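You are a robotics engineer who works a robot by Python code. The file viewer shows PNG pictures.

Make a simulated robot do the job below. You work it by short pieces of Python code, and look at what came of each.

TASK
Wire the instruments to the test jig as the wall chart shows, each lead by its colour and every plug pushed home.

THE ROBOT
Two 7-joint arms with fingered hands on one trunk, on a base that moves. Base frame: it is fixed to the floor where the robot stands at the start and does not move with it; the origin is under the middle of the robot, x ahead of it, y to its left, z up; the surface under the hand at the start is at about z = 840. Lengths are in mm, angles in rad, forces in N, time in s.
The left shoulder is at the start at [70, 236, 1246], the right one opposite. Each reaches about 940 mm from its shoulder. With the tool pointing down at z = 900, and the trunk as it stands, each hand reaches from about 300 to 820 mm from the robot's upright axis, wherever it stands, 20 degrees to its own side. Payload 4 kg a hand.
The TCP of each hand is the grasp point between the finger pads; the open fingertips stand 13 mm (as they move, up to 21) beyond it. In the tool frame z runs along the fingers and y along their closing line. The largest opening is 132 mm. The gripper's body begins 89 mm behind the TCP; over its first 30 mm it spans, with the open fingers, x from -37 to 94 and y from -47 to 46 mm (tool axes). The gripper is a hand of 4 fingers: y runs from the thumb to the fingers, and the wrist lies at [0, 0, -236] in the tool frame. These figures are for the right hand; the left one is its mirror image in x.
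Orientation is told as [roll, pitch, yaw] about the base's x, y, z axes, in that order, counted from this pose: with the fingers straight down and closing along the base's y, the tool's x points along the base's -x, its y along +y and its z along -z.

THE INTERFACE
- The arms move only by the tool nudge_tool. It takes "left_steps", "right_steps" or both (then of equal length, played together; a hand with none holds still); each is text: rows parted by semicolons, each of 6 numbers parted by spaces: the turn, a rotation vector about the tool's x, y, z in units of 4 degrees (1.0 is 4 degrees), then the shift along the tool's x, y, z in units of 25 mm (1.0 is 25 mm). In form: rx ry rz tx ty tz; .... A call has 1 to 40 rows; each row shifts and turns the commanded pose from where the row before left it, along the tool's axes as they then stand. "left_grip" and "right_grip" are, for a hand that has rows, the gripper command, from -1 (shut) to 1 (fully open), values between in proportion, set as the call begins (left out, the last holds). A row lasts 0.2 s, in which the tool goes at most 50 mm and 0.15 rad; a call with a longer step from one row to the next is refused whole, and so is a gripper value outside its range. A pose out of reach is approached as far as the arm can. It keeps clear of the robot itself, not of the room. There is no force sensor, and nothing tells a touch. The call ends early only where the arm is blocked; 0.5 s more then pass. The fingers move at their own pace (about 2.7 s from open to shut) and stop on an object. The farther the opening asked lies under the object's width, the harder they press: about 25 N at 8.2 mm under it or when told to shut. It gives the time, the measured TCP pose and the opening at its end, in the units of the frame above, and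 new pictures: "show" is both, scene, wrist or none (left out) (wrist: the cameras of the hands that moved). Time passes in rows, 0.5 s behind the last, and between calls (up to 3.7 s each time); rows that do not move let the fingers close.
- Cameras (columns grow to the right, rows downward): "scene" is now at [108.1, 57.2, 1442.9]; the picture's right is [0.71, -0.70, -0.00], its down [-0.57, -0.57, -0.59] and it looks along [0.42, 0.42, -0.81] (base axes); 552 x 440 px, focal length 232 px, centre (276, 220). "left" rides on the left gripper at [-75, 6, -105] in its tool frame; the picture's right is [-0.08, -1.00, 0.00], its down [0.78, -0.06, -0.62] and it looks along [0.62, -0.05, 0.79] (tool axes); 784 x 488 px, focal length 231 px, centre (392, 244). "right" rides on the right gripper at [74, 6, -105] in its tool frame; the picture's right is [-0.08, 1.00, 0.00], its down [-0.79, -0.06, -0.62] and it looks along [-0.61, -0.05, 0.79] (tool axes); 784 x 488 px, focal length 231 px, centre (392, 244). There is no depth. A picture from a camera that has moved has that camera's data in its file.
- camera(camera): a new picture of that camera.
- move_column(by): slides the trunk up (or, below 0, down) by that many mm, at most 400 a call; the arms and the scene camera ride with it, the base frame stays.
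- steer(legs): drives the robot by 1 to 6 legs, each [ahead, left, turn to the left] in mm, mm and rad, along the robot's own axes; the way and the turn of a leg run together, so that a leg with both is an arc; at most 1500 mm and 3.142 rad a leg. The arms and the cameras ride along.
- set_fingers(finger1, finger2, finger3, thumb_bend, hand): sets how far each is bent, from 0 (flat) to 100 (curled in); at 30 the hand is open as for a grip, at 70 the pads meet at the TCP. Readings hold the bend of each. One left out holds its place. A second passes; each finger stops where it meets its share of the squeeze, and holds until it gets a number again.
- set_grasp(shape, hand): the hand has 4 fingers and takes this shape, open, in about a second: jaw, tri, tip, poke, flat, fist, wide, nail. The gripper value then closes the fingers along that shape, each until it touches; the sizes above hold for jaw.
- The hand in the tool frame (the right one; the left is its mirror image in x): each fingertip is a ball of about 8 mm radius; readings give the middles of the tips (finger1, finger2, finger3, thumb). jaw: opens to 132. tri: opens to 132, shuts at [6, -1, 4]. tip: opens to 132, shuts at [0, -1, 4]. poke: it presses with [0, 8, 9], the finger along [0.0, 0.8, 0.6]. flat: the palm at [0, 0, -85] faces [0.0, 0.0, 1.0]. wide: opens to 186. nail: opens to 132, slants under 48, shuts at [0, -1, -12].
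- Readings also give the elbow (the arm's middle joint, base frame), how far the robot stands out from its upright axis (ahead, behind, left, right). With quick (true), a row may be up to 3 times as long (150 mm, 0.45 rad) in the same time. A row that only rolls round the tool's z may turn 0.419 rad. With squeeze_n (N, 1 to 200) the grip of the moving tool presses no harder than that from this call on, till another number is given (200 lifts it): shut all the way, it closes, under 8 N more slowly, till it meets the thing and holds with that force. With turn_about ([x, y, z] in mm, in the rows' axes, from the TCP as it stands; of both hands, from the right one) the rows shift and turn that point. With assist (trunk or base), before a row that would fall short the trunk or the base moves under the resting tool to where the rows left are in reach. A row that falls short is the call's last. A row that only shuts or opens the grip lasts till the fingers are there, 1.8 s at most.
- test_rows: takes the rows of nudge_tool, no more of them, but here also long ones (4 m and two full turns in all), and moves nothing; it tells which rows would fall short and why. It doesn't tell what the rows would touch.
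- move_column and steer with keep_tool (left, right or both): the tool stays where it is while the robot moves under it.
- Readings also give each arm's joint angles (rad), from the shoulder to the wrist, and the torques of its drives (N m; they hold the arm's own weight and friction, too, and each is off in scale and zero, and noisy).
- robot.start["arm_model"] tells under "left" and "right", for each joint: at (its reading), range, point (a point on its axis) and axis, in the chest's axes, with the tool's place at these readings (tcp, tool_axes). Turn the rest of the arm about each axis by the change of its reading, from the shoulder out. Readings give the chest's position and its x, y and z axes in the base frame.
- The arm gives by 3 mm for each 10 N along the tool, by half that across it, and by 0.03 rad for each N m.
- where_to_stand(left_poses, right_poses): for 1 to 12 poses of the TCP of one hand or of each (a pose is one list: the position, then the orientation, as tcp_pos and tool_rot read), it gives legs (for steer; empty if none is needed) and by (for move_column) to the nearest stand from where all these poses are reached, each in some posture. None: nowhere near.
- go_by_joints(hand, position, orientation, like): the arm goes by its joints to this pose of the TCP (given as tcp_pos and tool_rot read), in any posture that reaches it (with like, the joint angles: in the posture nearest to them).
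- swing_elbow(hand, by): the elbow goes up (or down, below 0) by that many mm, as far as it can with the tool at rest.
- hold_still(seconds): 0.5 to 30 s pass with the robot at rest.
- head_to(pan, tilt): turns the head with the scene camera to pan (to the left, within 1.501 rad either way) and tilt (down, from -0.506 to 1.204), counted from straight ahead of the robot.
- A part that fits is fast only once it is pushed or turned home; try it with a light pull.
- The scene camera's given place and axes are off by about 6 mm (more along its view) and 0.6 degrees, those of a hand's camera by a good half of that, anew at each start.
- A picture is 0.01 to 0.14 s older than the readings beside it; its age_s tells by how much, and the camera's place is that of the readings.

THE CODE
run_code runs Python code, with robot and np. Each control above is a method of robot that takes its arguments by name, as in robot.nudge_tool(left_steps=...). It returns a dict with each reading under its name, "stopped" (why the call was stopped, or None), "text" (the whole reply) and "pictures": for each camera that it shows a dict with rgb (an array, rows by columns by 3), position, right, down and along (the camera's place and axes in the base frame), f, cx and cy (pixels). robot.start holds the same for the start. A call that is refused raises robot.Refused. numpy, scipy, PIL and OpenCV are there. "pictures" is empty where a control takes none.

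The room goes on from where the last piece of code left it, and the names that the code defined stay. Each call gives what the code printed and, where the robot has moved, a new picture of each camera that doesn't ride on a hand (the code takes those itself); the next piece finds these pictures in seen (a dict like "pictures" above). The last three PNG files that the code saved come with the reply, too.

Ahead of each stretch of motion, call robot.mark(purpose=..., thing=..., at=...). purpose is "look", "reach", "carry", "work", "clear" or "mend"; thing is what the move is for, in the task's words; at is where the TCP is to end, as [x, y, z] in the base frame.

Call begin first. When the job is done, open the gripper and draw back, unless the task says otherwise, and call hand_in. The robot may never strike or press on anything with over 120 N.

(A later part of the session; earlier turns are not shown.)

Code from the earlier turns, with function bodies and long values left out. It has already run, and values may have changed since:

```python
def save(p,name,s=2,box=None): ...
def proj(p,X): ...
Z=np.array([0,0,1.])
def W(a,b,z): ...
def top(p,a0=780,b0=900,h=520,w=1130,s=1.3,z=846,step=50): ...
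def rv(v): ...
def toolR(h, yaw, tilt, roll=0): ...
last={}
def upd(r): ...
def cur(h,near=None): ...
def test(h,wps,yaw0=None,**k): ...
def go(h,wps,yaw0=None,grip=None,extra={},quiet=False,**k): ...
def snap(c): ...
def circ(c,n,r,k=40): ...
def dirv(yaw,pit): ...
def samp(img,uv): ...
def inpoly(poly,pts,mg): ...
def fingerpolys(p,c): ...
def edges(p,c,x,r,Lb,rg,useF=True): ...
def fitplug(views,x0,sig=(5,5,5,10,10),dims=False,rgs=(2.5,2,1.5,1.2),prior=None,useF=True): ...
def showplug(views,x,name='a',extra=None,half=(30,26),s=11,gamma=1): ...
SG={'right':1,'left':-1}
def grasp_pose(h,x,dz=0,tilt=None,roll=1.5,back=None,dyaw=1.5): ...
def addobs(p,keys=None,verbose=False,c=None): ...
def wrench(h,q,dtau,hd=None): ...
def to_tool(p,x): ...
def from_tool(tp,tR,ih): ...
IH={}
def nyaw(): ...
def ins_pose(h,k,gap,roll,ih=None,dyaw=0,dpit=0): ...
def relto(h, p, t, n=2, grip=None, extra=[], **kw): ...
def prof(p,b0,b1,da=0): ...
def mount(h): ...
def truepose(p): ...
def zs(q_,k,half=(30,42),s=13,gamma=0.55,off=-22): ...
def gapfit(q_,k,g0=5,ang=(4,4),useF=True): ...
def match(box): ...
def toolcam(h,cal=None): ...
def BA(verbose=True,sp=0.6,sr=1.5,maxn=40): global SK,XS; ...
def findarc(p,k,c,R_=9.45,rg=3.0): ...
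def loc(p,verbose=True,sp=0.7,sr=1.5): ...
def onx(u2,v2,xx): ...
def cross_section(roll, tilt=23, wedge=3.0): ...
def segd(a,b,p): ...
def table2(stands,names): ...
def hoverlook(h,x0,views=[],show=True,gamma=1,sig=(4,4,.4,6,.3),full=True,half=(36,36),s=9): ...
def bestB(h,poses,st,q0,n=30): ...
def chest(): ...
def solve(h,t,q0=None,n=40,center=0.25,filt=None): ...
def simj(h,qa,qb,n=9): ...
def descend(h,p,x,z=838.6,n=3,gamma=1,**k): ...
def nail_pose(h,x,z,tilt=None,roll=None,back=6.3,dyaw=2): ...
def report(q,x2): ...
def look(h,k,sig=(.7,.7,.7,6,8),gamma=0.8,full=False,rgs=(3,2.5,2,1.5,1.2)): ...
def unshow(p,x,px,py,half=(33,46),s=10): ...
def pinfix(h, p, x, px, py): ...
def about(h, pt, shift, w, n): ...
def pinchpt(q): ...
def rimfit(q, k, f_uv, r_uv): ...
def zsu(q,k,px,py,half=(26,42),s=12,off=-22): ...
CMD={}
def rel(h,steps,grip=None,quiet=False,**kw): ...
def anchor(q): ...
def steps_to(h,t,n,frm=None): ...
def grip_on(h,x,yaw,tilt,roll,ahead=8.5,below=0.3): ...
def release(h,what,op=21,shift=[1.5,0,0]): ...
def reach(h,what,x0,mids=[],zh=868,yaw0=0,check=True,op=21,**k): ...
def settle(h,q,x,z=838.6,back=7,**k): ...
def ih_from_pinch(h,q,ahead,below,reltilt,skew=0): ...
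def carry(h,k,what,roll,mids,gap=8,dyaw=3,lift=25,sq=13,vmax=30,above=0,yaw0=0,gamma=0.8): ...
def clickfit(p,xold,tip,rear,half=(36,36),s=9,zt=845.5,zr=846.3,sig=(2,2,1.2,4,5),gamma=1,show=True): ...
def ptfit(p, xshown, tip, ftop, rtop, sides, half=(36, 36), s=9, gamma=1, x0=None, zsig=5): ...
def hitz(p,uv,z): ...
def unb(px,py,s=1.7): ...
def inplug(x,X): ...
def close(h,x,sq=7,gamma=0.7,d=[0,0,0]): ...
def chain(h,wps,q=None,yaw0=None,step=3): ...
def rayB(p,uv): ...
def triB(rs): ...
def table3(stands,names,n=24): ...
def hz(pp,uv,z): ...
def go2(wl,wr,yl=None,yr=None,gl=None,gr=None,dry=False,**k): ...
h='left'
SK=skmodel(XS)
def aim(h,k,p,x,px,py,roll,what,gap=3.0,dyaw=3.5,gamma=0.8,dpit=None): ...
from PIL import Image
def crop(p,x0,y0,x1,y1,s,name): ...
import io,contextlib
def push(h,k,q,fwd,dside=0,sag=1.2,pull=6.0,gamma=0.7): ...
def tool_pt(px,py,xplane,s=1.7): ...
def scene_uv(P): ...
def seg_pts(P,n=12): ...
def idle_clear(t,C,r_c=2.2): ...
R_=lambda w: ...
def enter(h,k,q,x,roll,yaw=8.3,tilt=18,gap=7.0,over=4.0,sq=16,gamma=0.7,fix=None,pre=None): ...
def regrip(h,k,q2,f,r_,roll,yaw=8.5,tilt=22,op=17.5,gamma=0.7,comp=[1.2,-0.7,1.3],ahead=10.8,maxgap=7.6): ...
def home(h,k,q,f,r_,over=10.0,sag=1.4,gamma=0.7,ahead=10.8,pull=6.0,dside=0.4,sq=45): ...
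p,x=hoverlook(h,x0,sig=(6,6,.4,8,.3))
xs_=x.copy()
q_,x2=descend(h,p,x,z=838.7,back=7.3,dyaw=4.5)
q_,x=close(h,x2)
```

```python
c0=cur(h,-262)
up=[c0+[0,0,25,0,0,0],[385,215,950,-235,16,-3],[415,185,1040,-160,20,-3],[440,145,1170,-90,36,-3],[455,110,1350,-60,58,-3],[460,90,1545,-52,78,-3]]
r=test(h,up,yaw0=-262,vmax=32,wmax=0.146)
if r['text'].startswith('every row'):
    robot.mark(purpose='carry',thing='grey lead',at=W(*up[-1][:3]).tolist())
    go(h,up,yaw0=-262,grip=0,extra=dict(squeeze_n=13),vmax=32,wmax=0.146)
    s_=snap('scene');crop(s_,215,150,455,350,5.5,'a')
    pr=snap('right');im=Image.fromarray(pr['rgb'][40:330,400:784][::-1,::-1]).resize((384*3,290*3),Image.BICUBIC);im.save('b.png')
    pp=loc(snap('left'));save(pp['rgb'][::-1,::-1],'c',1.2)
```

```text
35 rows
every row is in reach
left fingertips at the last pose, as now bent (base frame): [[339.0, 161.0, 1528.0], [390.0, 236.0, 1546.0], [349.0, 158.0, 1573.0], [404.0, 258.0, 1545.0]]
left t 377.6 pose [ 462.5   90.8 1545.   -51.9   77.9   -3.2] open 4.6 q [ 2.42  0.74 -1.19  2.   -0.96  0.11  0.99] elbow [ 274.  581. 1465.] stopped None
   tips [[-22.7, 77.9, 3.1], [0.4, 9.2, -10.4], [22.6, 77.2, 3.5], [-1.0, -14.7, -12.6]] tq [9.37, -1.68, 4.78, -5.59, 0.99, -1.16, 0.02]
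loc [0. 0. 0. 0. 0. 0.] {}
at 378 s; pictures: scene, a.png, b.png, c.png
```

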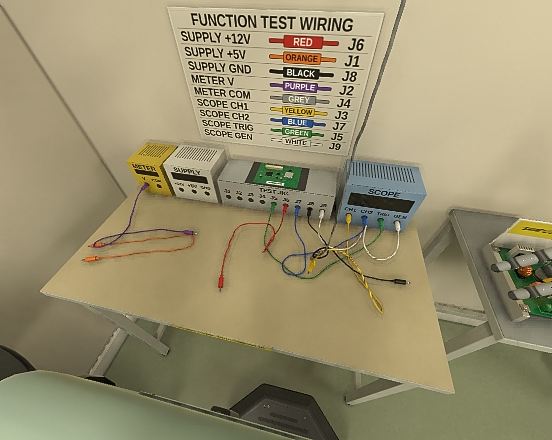

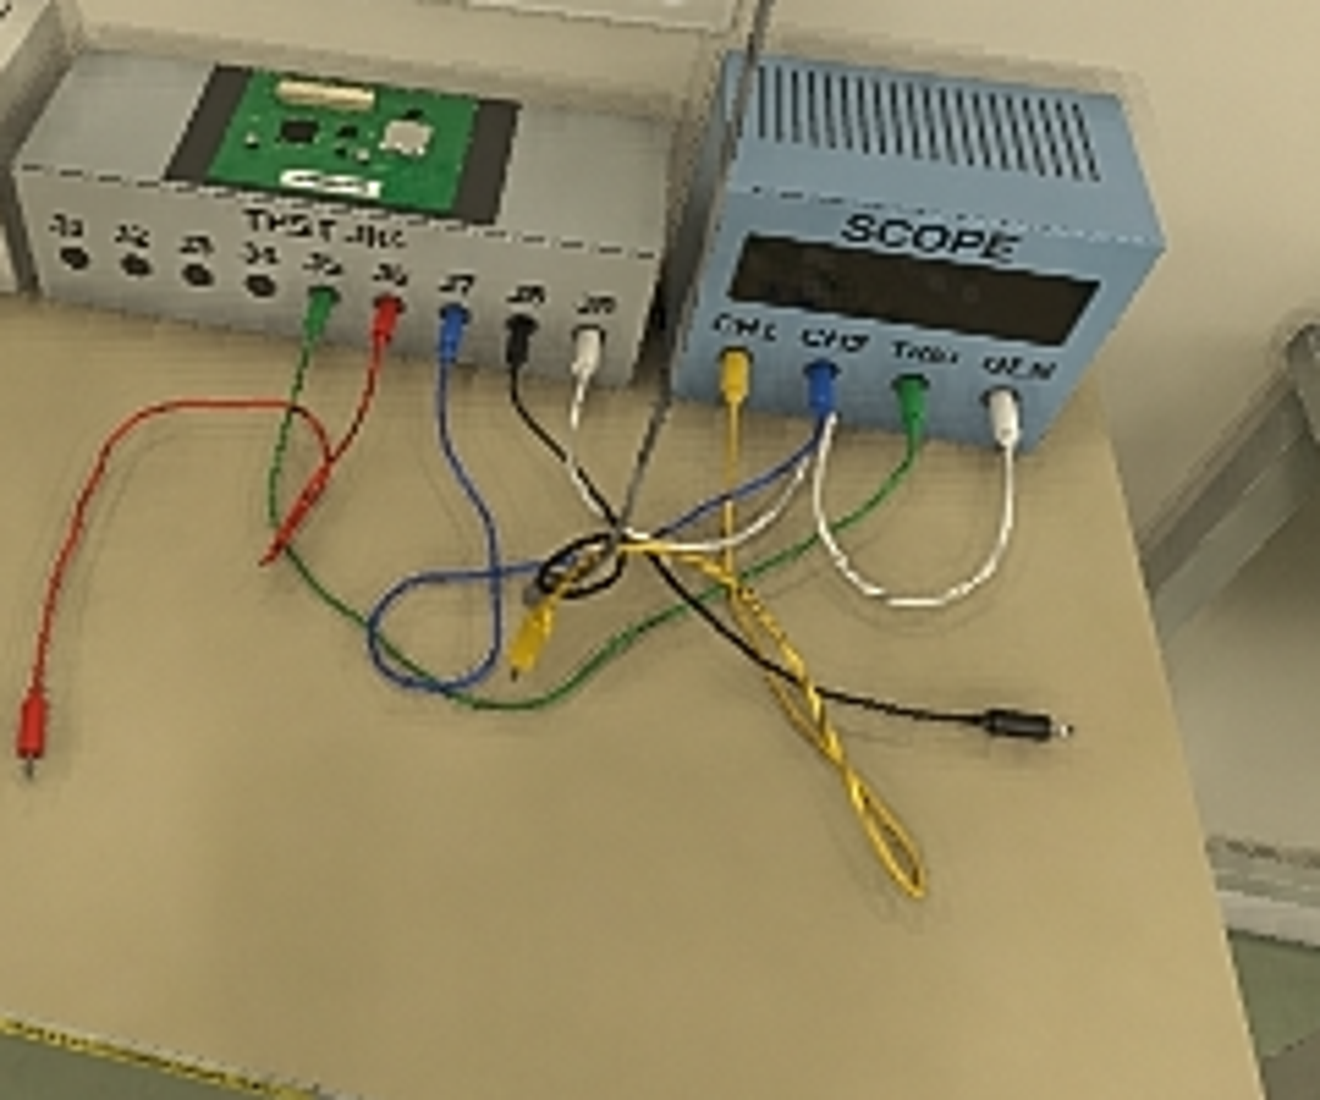

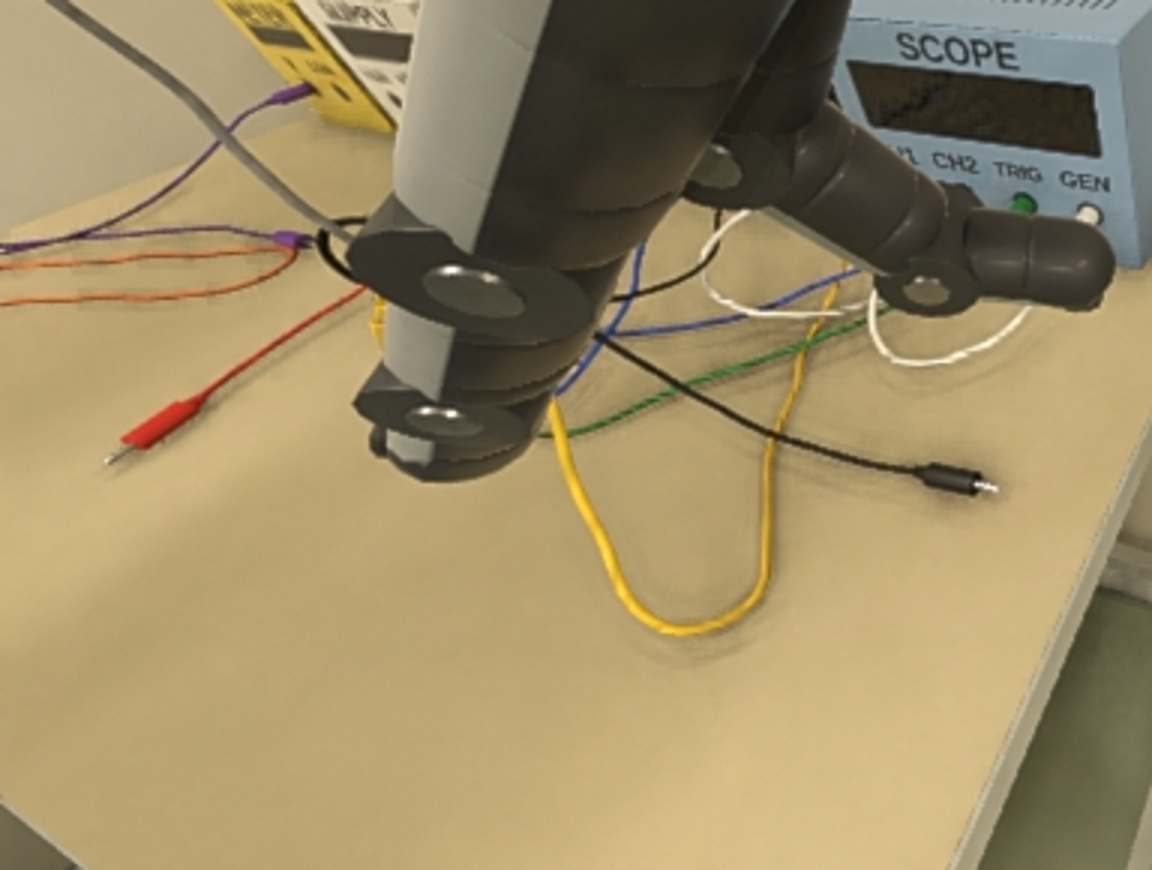

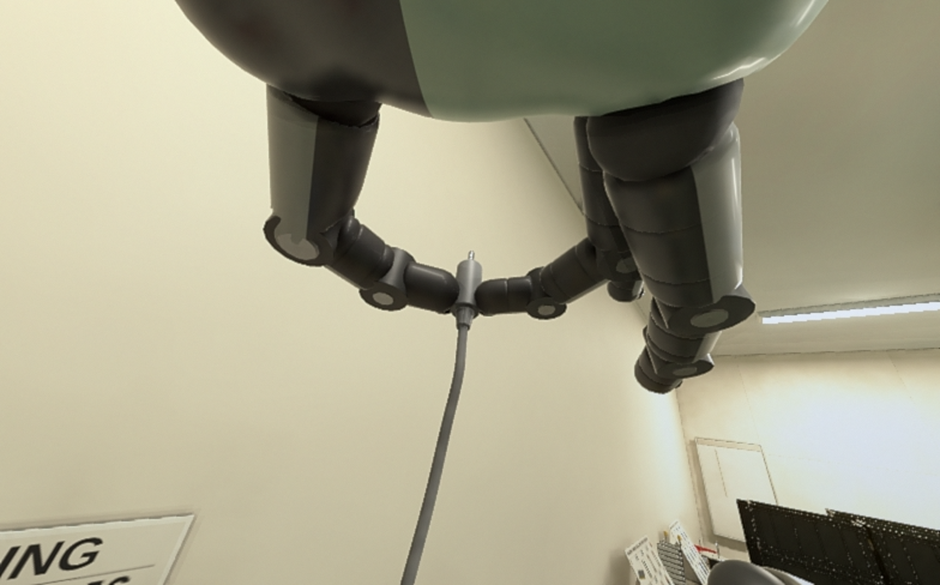

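```python
acc=[snap('scene')['rgb'].astype(float) for _ in range(3)]
s_=snap('scene');crop(s_,295,228,355,288,18,'a')
print(np.abs(acc[0]-acc[2]).mean())
```

```text
0.7980539086517348
at 378 s; pictures: a.png
```

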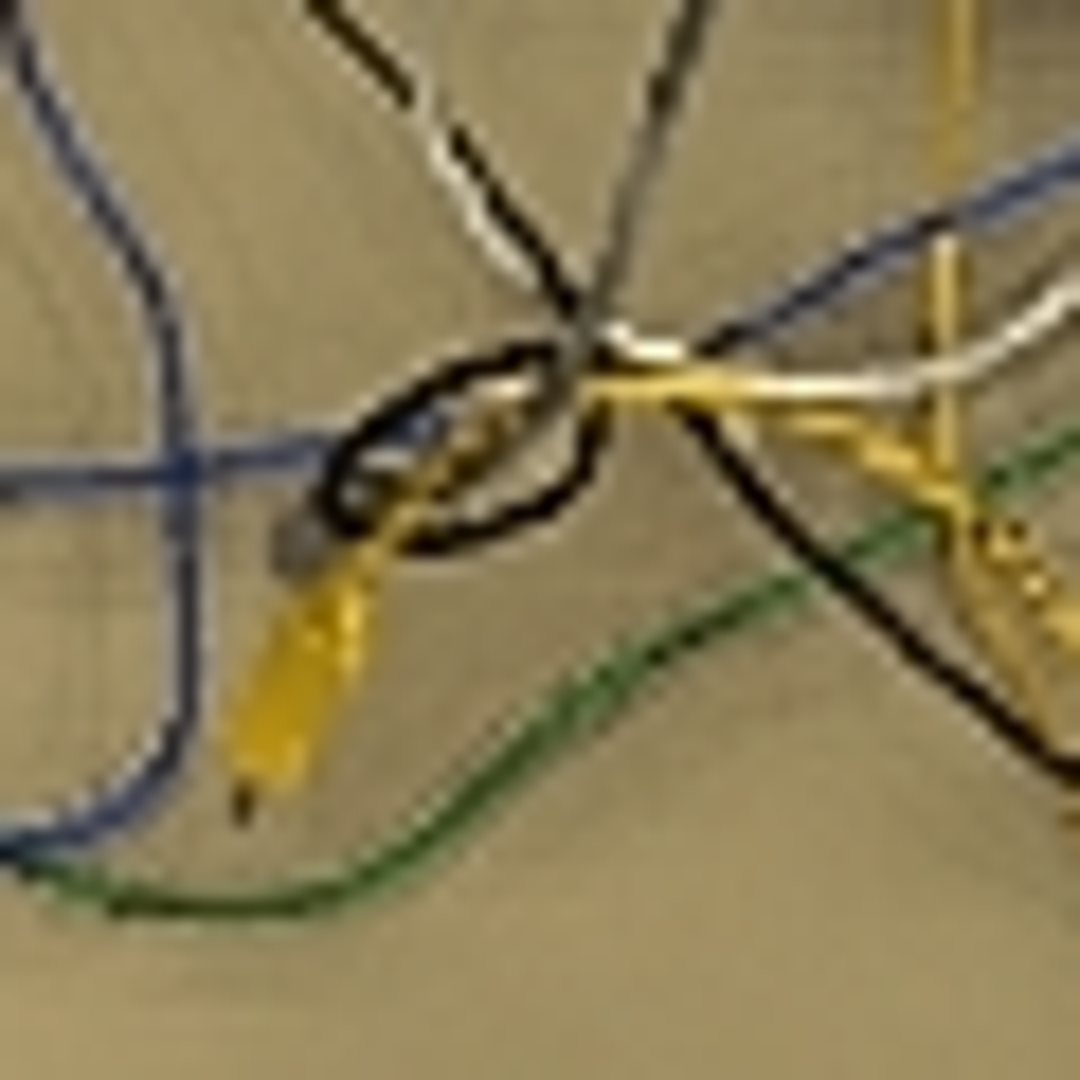

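```python
w=[[455,55,1635,-54,84,-3]]
r=test(h,w,yaw0=-50,vmax=20)
if r['text'].startswith('every row'):
    robot.mark(purpose='carry',thing='grey lead',at=W(*w[-1][:3]).tolist())
    go(h,w,yaw0=-50,vmax=20)
    s_=snap('scene');crop(s_,255,150,435,330,6,'a')
    pr=snap('right');im=Image.fromarray(pr['rgb'][40:380,400:784][::-1,::-1]).resize((384*3,340*3),Image.BICUBIC);im.save('b.png')
```

```text
6 rows
every row is in reach
left fingertips at the last pose, as now bent (base frame): [[365.0, 136.0, 1614.0], [397.0, 200.0, 1634.0], [372.0, 136.0, 1659.0], [407.0, 220.0, 1634.0]]
left t 379.4 pose [ 452.5   58.9 1635.   -54.1   84.3   -3. ] open 5.3 q [ 2.5   0.6  -1.18  1.78 -0.93  0.11  0.94] elbow [ 275.  542. 1497.] stopped None
   tips [[-23.2, 76.0, 4.7], [-0.4, 10.5, -10.4], [22.6, 77.2, 3.5], [-1.0, -14.7, -12.6]] tq [9.93, -1.57, 4.76, -5.74, 1.02, -1.1, 0.05]
at 380 s; pictures: scene, a.png, b.png
```

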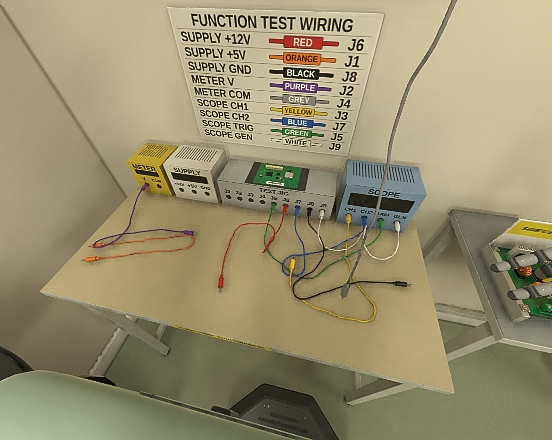

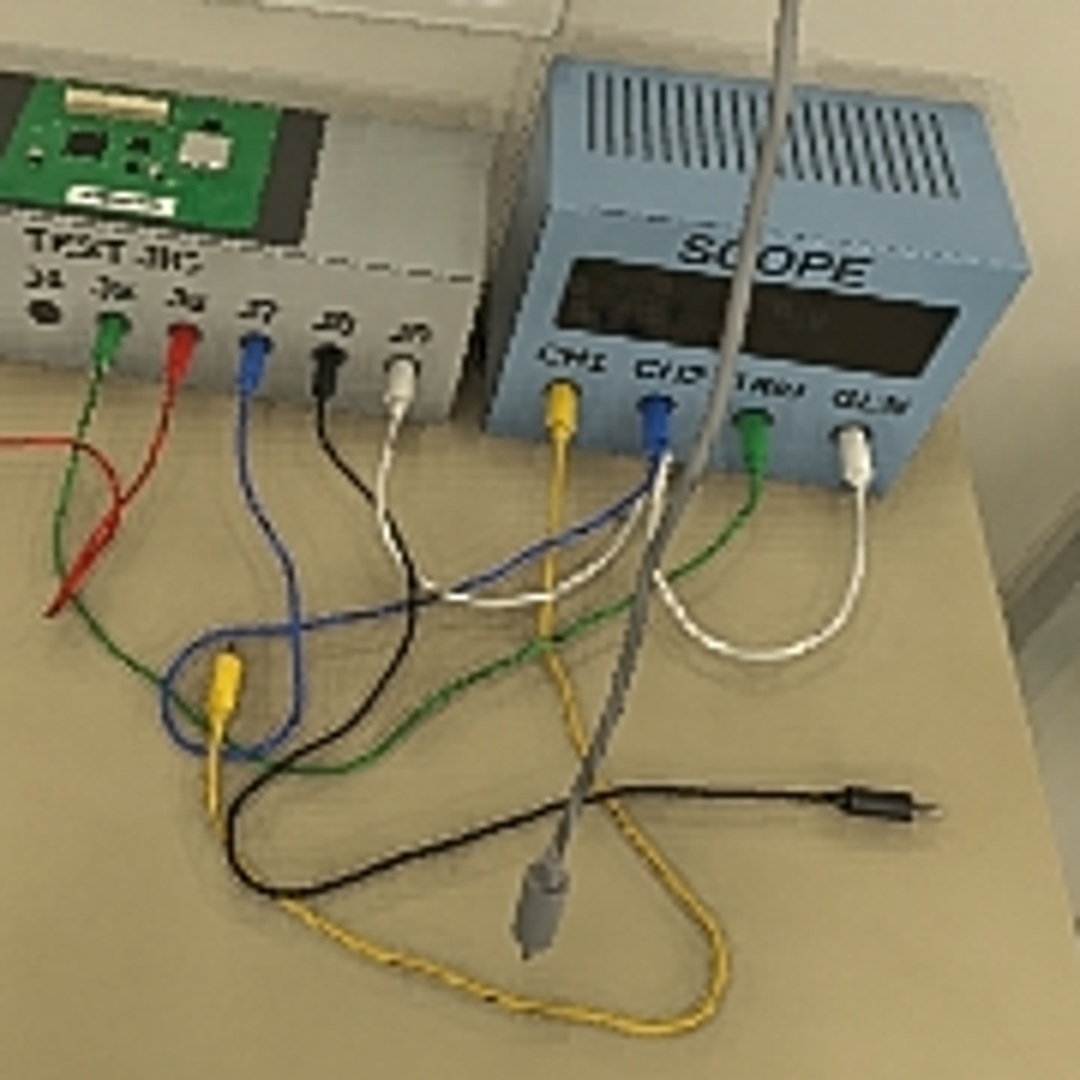

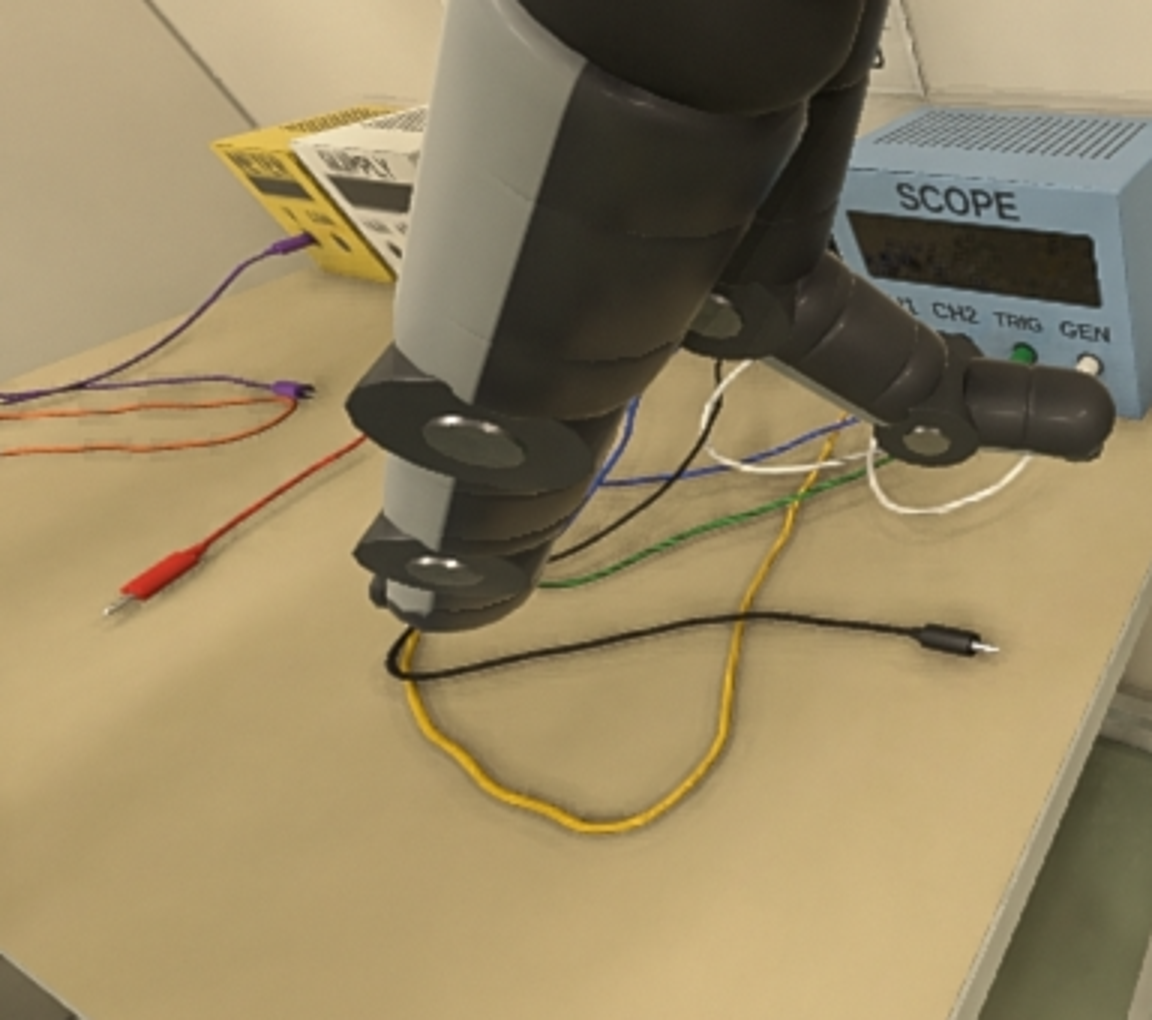

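```python
k='J4'
t=ins_pose(h,k,8,-21,dyaw=-3,dpit=2);print(t)
for y1,ti,aa in [(20,72,440),(40,72,430)]:
    down=[[480,300,1600,-20,82,-3],[aa+20,520,1540,y1-8,78,-3],[aa,615,1485,y1,ti,-3],[aa-10,520,1385,y1-8,ti-4,-3],[480,462,1305,y1-18,60,-5],[570,440,1205,0,45,-8],[622,398,1110,-5,33,-13],[650,345,1000,-7,23,-18],t+[-22,0,12,0,0,0],t]
    buf=io.StringIO()
    with contextlib.redirect_stdout(buf): chain(h,down,yaw0=-50,step=3)
    print(buf.getvalue())
```

```text
[687.39 316.05 876.93  -7.26  17.7  -21.  ]
[ 455.   83. 1631.  -51.   84.   -3.] [ 2.51  0.65 -1.18  1.82 -0.98  0.1   0.95] 0.46 [ 267.  552. 1493.]
[ 469.  206. 1614.  -33.   83.   -3.] [ 2.65  0.83 -1.25  1.93 -1.2   0.09  1.02] 0.26 [ 214.  602. 1479.]
[ 477.  328. 1592.  -16.   81.   -3.] [ 2.81  0.97 -1.39  2.   -1.41  0.07  1.03] 0.06 [ 169.  635. 1460.]
[ 467.  448. 1560.    2.   79.   -3.] [ 2.94  1.19 -1.6   2.1  -1.44 -0.04  0.96] -1.0 [ 136.  677. 1403.]
[ 451.  563. 1515.   16.   75.   -3.] [ 2.94  1.46 -1.69  2.13 -1.44 -0.23  0.76] -1.0 [ 121.  708. 1317.]
[ 434.  561. 1428.   15.   70.   -3.] [ 2.94  1.66 -1.75  2.33 -1.44 -0.21  0.78] -1.0 [ 109.  715. 1249.]
[ 460.  485. 1336.    6.   63.   -4.] [ 2.94  1.48 -1.91  2.48 -1.44 -0.07  1.11] -1.0 [ 126.  709. 1307.]
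[ 534.  449. 1245.    1.   51.   -7.] [ 2.6   1.35 -1.83  2.4  -1.41 -0.04  1.15] 0.05 [ 164.  698. 1336.]
[ 602.  414. 1147.   -3.   38.  -11.] [ 2.27  1.2  -1.89  2.14 -1.17 -0.03  0.99] 0.29 [ 227.  678. 1340.]
[ 640.  364. 1040.   -6.   27.  -16.] [ 1.97  1.02 -1.9   1.9  -0.99  0.05  0.88] 0.48 [ 297.  645. 1320.]
[661. 325. 924.  -7.  19. -20.] [ 1.68  0.86 -1.88  1.67 -0.86  0.08  0.78] 0.61 [ 352.  608. 1266.]
[687. 316. 877.  -7.  18. -21.] [ 1.55  0.76 -1.85  1.47 -0.82  0.13  0.69] 0.65 [ 376.  580. 1236.]

[ 455.   83. 1632.  -51.   84.   -3.] [ 2.51  0.65 -1.18  1.81 -0.98  0.1   0.95] 0.46 [ 267.  552. 1493.]
[ 469.  203. 1614.  -34.   83.   -3.] [ 2.65  0.83 -1.25  1.93 -1.2   0.09  1.02] 0.27 [ 215.  601. 1479.]
[ 476.  322. 1593.  -14.   82.   -3.] [ 2.84  0.94 -1.41  2.   -1.43  0.05  1.07] 0.04 [ 167.  627. 1470.]
[ 464.  420. 1567.    8.   80.   -3.] [ 2.94  1.09 -1.64  2.11 -1.44 -0.13  1.09] -1.0 [ 143.  658. 1434.]
[ 450.  518. 1538.   31.   78.   -3.] [ 2.94  1.27 -1.81  2.13 -1.44 -0.43  0.98] -1.0 [ 137.  688. 1378.]
[ 428.  597. 1467.   38.   71.   -3.] [ 2.94  1.61 -1.85  2.25 -1.44 -0.59  0.8 ] -1.0 [ 115.  714. 1263.]
[ 428.  515. 1377.   31.   67.   -3.] [ 2.94  1.51 -2.02  2.48 -1.44 -0.45  1.19] -1.0 [ 127.  711. 1295.]
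[ 493.  459. 1291.   19.   58.   -5.] [ 2.94  1.   -2.17  2.48 -1.44 -0.12  1.69] -1.0 [ 163.  643. 1451.]
[ 566.  439. 1208.    2.   46.   -8.] [ 2.5   1.27 -1.9   2.3  -1.32 -0.07  1.13] 0.14 [ 190.  689. 1347.]
[ 621.  397. 1108.   -5.   33.  -13.] [ 2.16  1.13 -1.91  2.04 -1.09  0.01  0.93] 0.37 [ 254.  667. 1337.]
[ 649.  347. 1000.   -7.   23.  -18.] [ 1.86  0.96 -1.9   1.82 -0.94  0.07  0.85] 0.52 [ 321.  631. 1304.]
[671. 316. 886.  -7.  18. -21.] [ 1.58  0.8  -1.86  1.55 -0.82  0.11  0.73] 0.64 [ 367.  592. 1244.]
[687. 316. 877.  -7.  18. -21.] [ 1.55  0.76 -1.84  1.47 -0.82  0.13  0.69] 0.65 [ 376.  581. 1236.]
at 380 s; pictures: none, as the robot has not moved
```

```python
k='COM'
t=ins_pose(h,k,8,8,dyaw=-3,dpit=2);print(t)
down=[[480,280,1575,-28,81,-3],[482,445,1485,-24,76,-3],[600,452,1368,-14,60,-2],[655,520,1282,-2,48,0],[655,620,1182,8,36,3],[625,690,1095,8,27,6],[648,712,985,0,20,8],t+[-22,0,12,0,0,0],t]
chain(h,down,yaw0=-50,step=2)
r=test(h,down,yaw0=-50,vmax=30)
```

```text
[692.38 713.67 875.39  -6.06  16.28   8.  ]
[ 455.   82. 1629.  -51.   84.   -3.] [ 2.5   0.66 -1.18  1.82 -0.97  0.11  0.95] 0.47 [ 269.  553. 1490.]
[ 465.  161. 1607.  -42.   83.   -3.] [ 2.55  0.8  -1.2   1.93 -1.09  0.11  0.99] 0.37 [ 239.  595. 1473.]
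[ 475.  239. 1586.  -33.   82.   -3.] [ 2.61  0.94 -1.25  2.01 -1.2   0.12  0.99] 0.27 [ 209.  628. 1451.]
[ 480.  314. 1556.  -27.   80.   -3.] [ 2.62  1.1  -1.27  2.08 -1.27  0.16  0.93] 0.2 [ 186.  662. 1413.]
[ 481.  386. 1517.  -25.   78.   -3.] [ 2.56  1.29 -1.23  2.12 -1.31  0.22  0.79] 0.16 [ 163.  691. 1359.]
[ 501.  443. 1468.  -22.   73.   -3.] [ 2.45  1.41 -1.22  2.11 -1.34  0.23  0.65] 0.13 [ 148.  704. 1321.]
[ 558.  450. 1410.  -18.   66.   -2.] [ 2.43  1.35 -1.39  2.07 -1.33  0.12  0.64] 0.14 [ 169.  697. 1334.]
[ 611.  466. 1351.  -12.   58.   -2.] [ 2.44  1.26 -1.63  1.99 -1.31  0.03  0.64] 0.16 [ 192.  686. 1352.]
[ 646.  511. 1293.   -4.   50.   -0.] [ 2.46  1.19 -1.84  1.86 -1.31 -0.02  0.63] 0.16 [ 207.  677. 1366.]
[ 655.  567. 1235.    3.   42.    1.] [ 2.45  1.18 -1.98  1.77 -1.32 -0.04  0.6 ] 0.15 [ 213.  676. 1363.]
[ 652.  624. 1177.    8.   36.    3.] [ 2.39  1.19 -2.06  1.66 -1.33 -0.06  0.54] 0.14 [ 219.  678. 1353.]
[ 632.  674. 1115.    8.   29.    5.] [ 2.31  1.24 -2.08  1.58 -1.34 -0.07  0.41] 0.13 [ 215.  686. 1330.]
[ 636.  701. 1040.    4.   24.    7.] [ 2.1   1.23 -2.05  1.45 -1.25 -0.05  0.25] 0.22 [ 234.  683. 1310.]
[653. 712. 961.  -1.  19.   8.] [ 1.86  1.14 -2.    1.27 -1.13 -0.    0.09] 0.34 [ 269.  670. 1285.]
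[676. 714. 884.  -6.  16.   8.] [ 1.63  1.01 -1.95  1.04 -1.01  0.07 -0.04] 0.46 [ 312.  644. 1250.]
[692. 714. 875.  -6.  16.   8.] [ 1.58  0.95 -1.93  0.92 -1.    0.1  -0.07] 0.47 [ 330.  629. 1241.]
41 rows
every row is in reach
left fingertips at the last pose, as now bent (base frame): [[418.0, 822.0, 855.0], [421.0, 889.0, 883.0], [461.0, 830.0, 867.0], [415.0, 911.0, 889.0]]
at 384 s; pictures: scene
```

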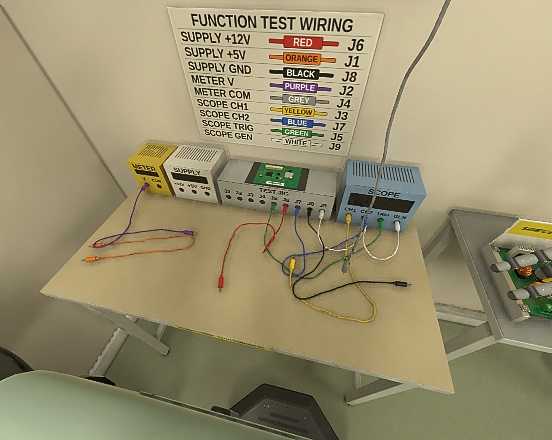

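```python
robot.mark(purpose='carry',thing='grey plug to COM',at=W(*t[:3]).tolist())
go(h,down,yaw0=-50,vmax=32)
p,x,e=look(h,k,full=True)
save(top(snap('scene')),'c',1)
```

```text
left t 392.2 pose [691.2 716.  874.6  -5.9  16.1   8. ] open 4.9 q [ 1.69  0.95 -2.13  0.99 -0.92  0.16  0.04] elbow [ 327.  634. 1258.] stopped None
   tips [[-23.2, 76.0, 4.7], [-0.1, 8.8, -10.4], [22.6, 77.2, 3.5], [-1.0, -14.7, -12.6]] tq [17.95, -1.24, 5.75, -2.1, 0.51, -0.23, 0.02]
loc [-0.07  0.08 -0.07 -0.92  0.02  0.79] {'COM*': [0.1, -0.3], 'P5*': [-0.3, 0.1], 'GND': [0.0, 0.0]}
moved in hand [-0.96 -0.71  0.89 -4.93  9.47] sd [0.51 0.09 0.36 0.53 1.37]
true [691.24 715.7  875.06] plug [693.7  715.77 884.45  -8.54  11.48] ahead of pinch 5.7 side 0.5 below 2.9 skew 1.1 rel tilt 4.5
tip - socket [-10.84  -0.61   4.87]
at 392 s; pictures: scene, a.png, b.png, c.png
```

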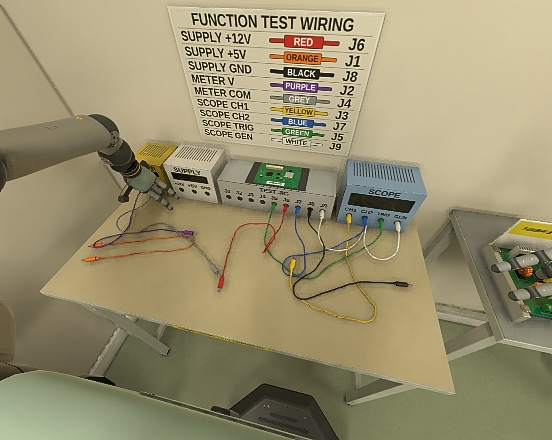

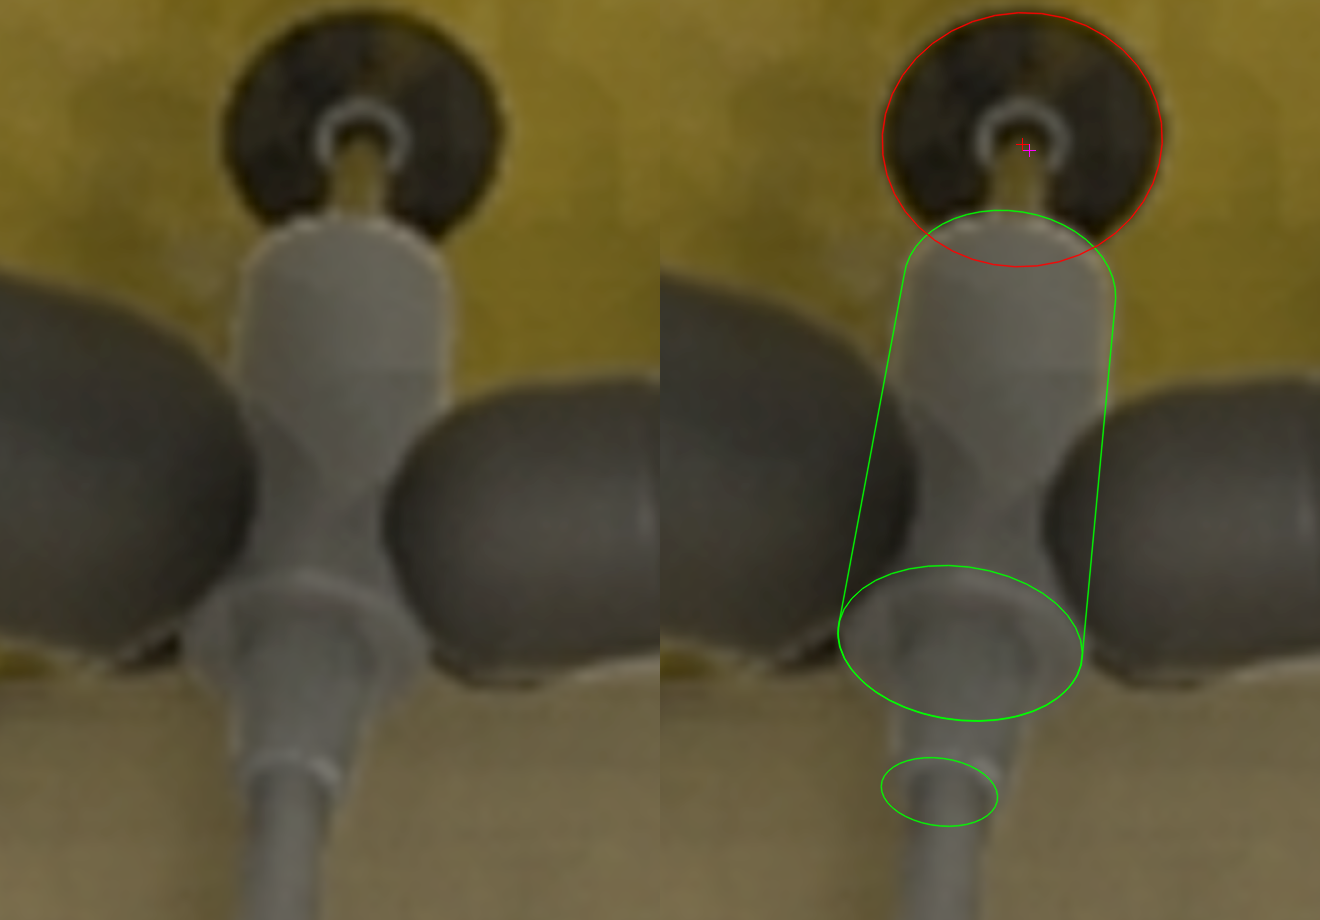

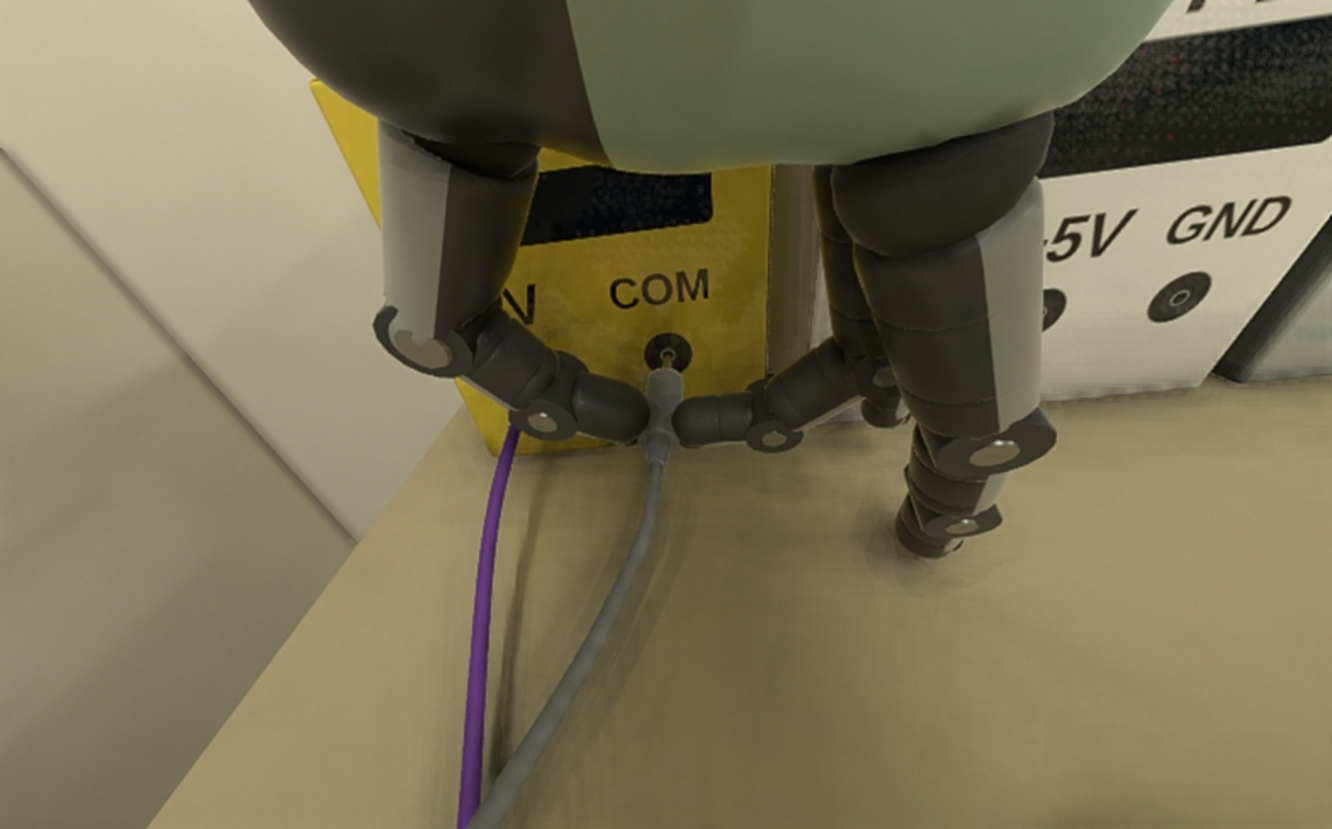

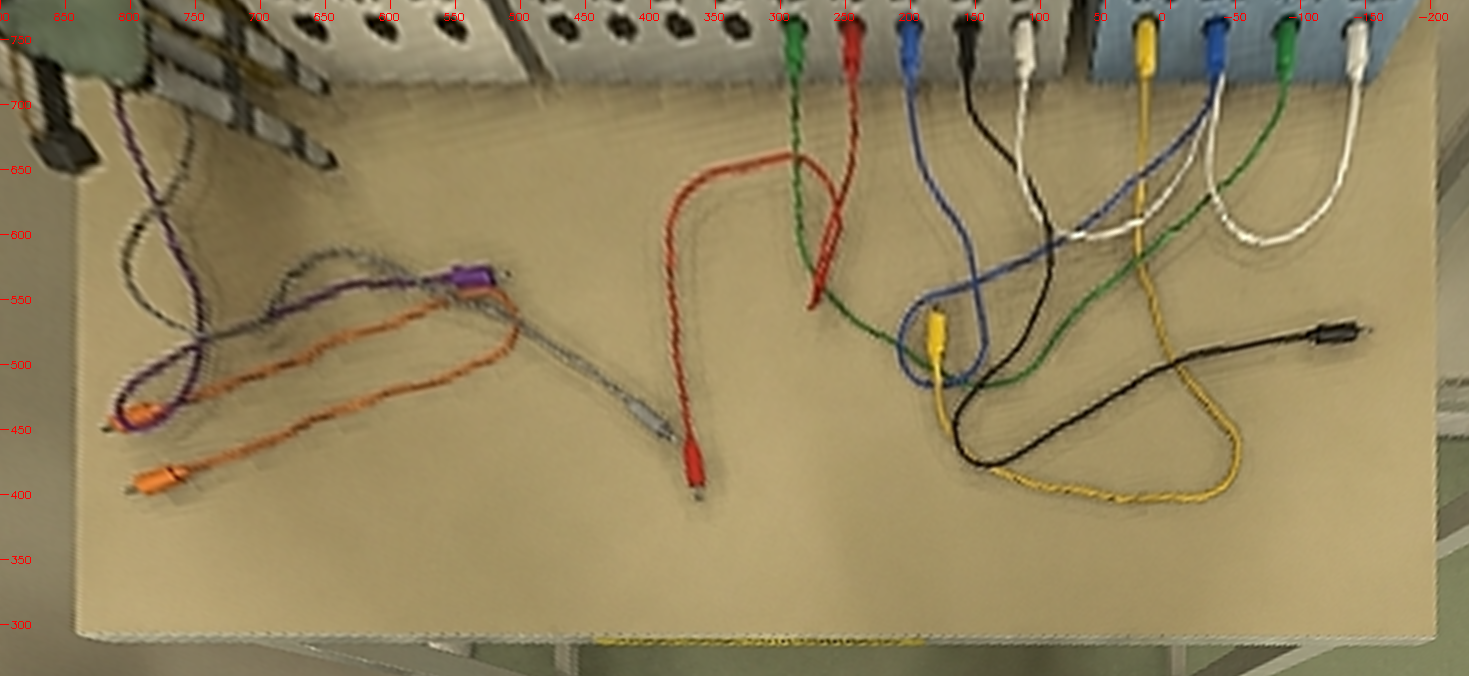

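```python
robot.mark(purpose='work',thing='grey plug into COM',at=W(710,713,875).tolist())
upd(robot.set_fingers(finger3=0,hand=h))
p,x=aim(h,k,p,x,358,152,8,'grey plug into COM',dpit=4,dyaw=2.5,gap=3.5)
print(last['left_bend'])
```

```text
plug [693.73 715.99 884.42  -7.54  11.36] tip [719.25 712.62 889.59]
delta [ 5.45 -1.99 -1.06] [696.69 713.71 874.01  -2.69   8.86   8.  ]
left t 394.9 pose [695.2 712.5 875.   -2.8   8.7   8. ] open 81.7 q [ 1.64  0.73 -2.19  0.68 -1.06  0.33  0.03] elbow [ 375.  581. 1247.] stopped None
   tips [[-22.6, 77.6, 2.5], [-0.1, 8.8, -10.4], [23.0, 101.3, -10.1], [0.2, -13.6, -12.5]] tq [19.51, -0.53, 3.84, -3.04, 0.31, -0.02, -0.01]
tip - socket [-2.96 -1.17  1.43] [700.87 712.93 884.52  -3.39   3.74]
[26.0, 74.0, 3.0, 89.0]
at 395 s; pictures: scene, a.png
```

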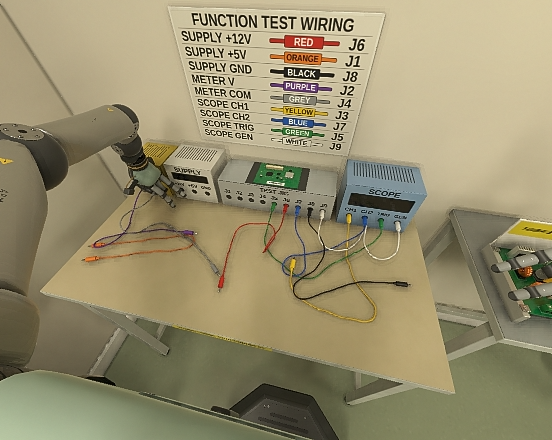

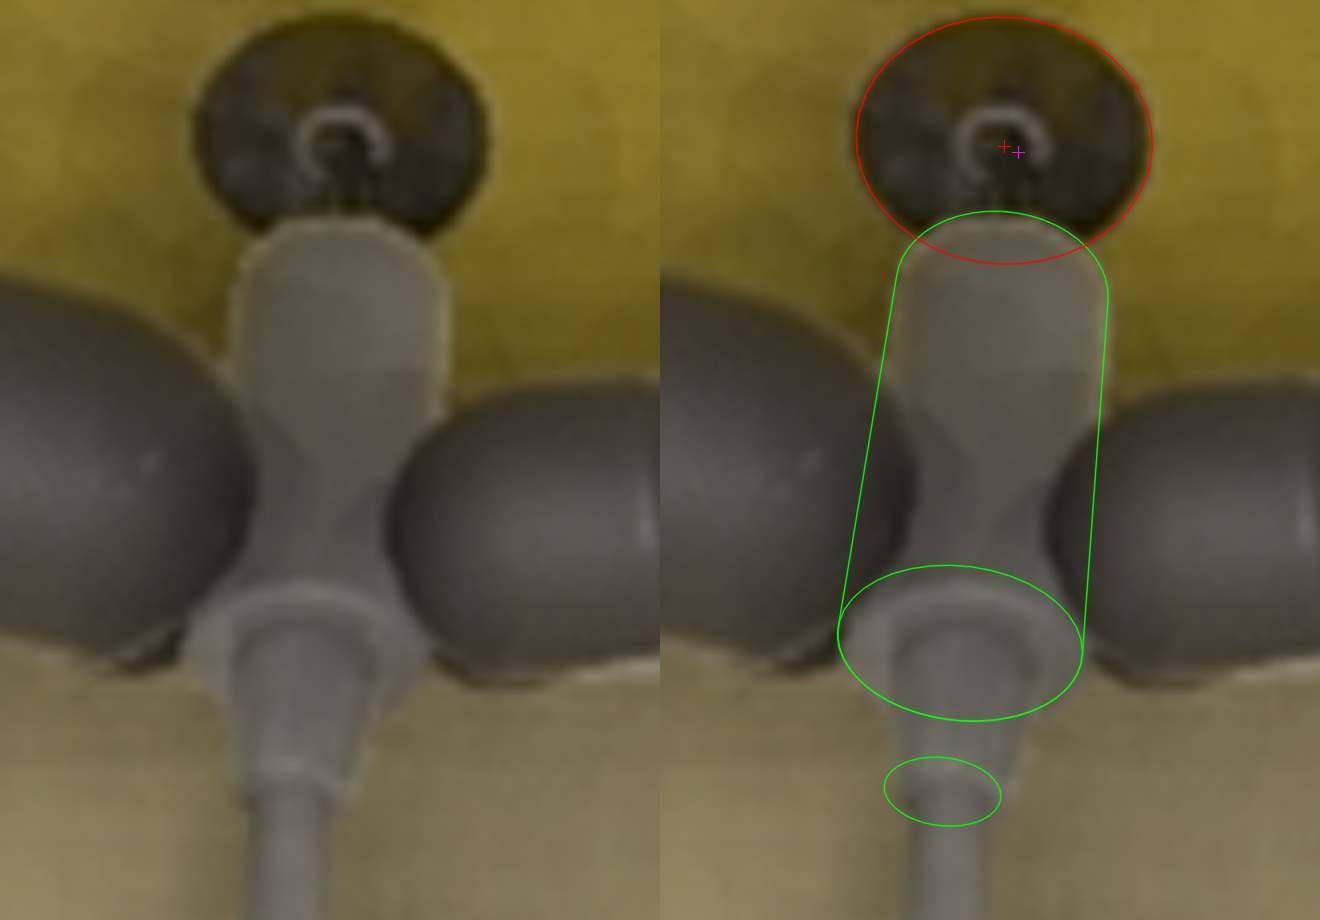

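```python
def enter(h,k,q,x,roll,yaw=8.3,tilt=18,gap=7.0,over=4.0,sq=16,gamma=0.7,fix=None,pre=None,grip=0,side=0,sag=1.0):
    tp,tR=truepose(q);tip=x[:3]+dirv(*x[3:])*26.25;e=SK[k]-tip
    if fix is not None: e[1:]=fix
    if pre is None: pre=np.clip(SG[h]*yaw+nyaw()+0.8-cur(h,0)[3],-2,2)
    st=about(h,(tp,tip),[1.0,e[1],e[2]],[0,0,pre*0.5],1)
    tp2=tp+st[0][:3];st+=about(h,(tp2,tip+[1,e[1],e[2]]),[e[0]+0.5,0,0.2],[0,0,pre*0.5],1)
    p1=tp+sum(s[:3] for s in st);R1=rv(Z*np.radians(pre))@tR
    pc=(q['tips'][1]+q['tips'][3])/2;al=(IH[h][0]-pc)@IH[h][1];pv=IH[h][0]-IH[h][1]*al
    R=toolR(h,SG[h]*yaw+nyaw()+0.8,tilt,roll)
    t=np.r_[SK[k]-dirv(nyaw(),0)*(gap+13.25+al)-R@pv+[over,side,sag],SG[h]*yaw+nyaw()+0.8,tilt,roll]
    st+=steps_to(h,t,3,(p1,R1))
    if grip is None: rel(h,st)
    else: rel(h,st,grip=0,squeeze_n=sq)
    q2=loc(snap(h),False);print(truepose(q2)[0],'cmd',CMD[h][0],last[h+'_bend'])
    save(zs(q2,k,(40,42),12,gamma),'a',1);return q2
p2=enter(h,k,p,x,8,yaw=5,tilt=13,fix=(0.6,-0.9),pre=0,grip=None,side=-1.5,sag=1.8)
```

```text
left t 396.4 pose [707.3 712.2 875.7  -4.8  12.9   8.3] open 82.4 q [ 1.65  0.8  -2.15  0.77 -0.98  0.27  0.02] elbow [ 366.  598. 1251.] stopped None
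   tips [[-22.6, 77.6, 2.5], [0.0, 9.5, -9.4], [23.0, 101.3, -10.1], [-0.3, -14.8, -11.4]] tq [21.52, -2.79, 6.17, -1.96, 1.63, 0.28, -0.1]
[709.01 712.32 875.22] cmd [710.63 710.57 878.12] [26.0, 74.0, 3.0, 57.0]
at 396 s; pictures: scene, a.png
```

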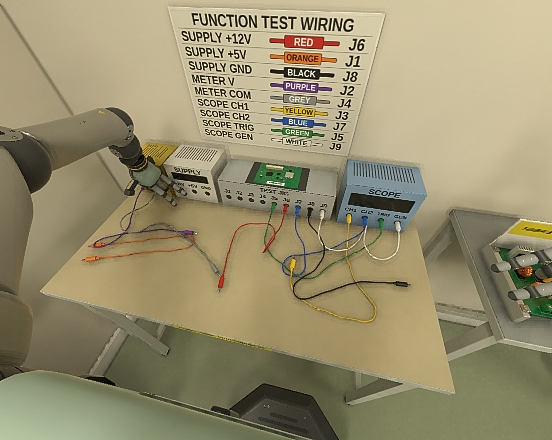

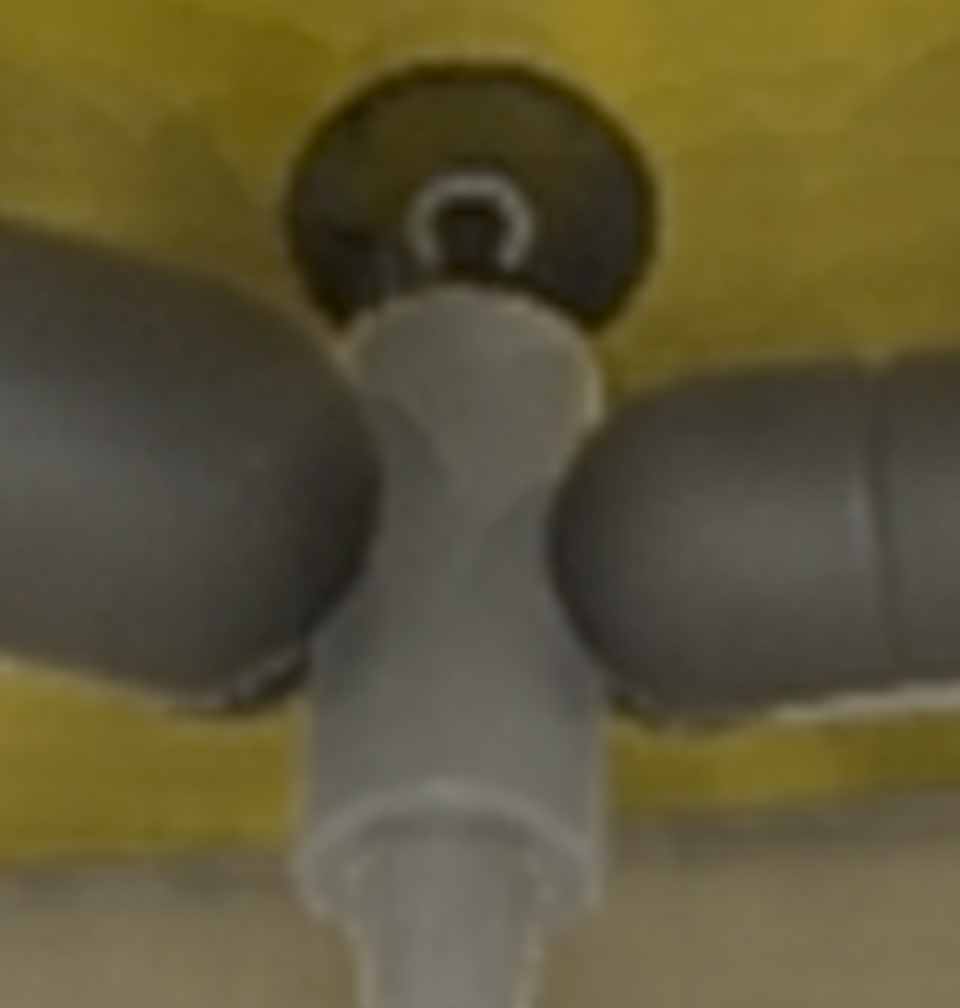

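```python
xr=rimfit(p2,k,zsu(p2,k,470,283,(40,42)),zsu(p2,k,447,793,(40,42)));ih=report(p2,xr)
pp=loc(snap(h));xf,sd=fitplug([pp],xr,sig=(2,2,2,5,6),rgs=(3,2,1.5,1.2));report(pp,xf);print(sd,'tip-socket',xf[:3]+dirv(*xf[3:])*26.25-SK[k])
showplug([pp],xf,'a',extra=lambda c:[(proj(c,circ(SK[k],[1,0,0],9.4)),(255,0,0)),(proj(c,SK[k]),(255,0,0))],half=(33,50),s=10,gamma=0.7)
save(pp['rgb'][::-1,::-1],'b',1.7)
print({k_:v for k_,v in last.items() if k_.startswith('left') and 'joint' not in k_})
```

```text
gap 8.9 yaw -3.7 pitch 15.1 res [ 0.13  0.   -0.01 -0.  ]
true [709.01 712.32 875.22] plug [708.65 713.94 879.04  -3.71  15.09] ahead of pinch 0.3 side -0.2 below 6.8 skew -3.3 rel tilt -1.7
loc [-0.23 -0.93 -0.2  -0.34  0.01  1.24] {'COM*': [0.0, -0.4], 'P5': [-0.1, 0.0], 'GND': [0.1, 0.0]}
true [709.01 712.33 875.22] plug [702.41 713.35 883.26  -3.06  12.06] ahead of pinch -4.5 side 0.0 below 1.3 skew -3.5 rel tilt 1.3
[0.49 0.07 0.43 0.29 1.31] tip-socket [-1.93 -0.59  3.95]
{'left_tcp_pos': [436.9, 903.7, 875.7], 'left_tool_rot': [-0.149, 0.223, -2.927], 'left_opening': 82.4, 'left_shape': 'fingers', 'left_bend': [26.0, 74.0, 3.0, 57.0], 'left_fingertips': [[-22.6, 77.6, 2.5], [0.0, 9.5, -9.4], [23.0, 101.3, -10.1], [-0.3, -14.8, -11.4]], 'left_elbow': [151.1, 684.0, 1251.4]}
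at 396 s; pictures: a.png, b.png
```

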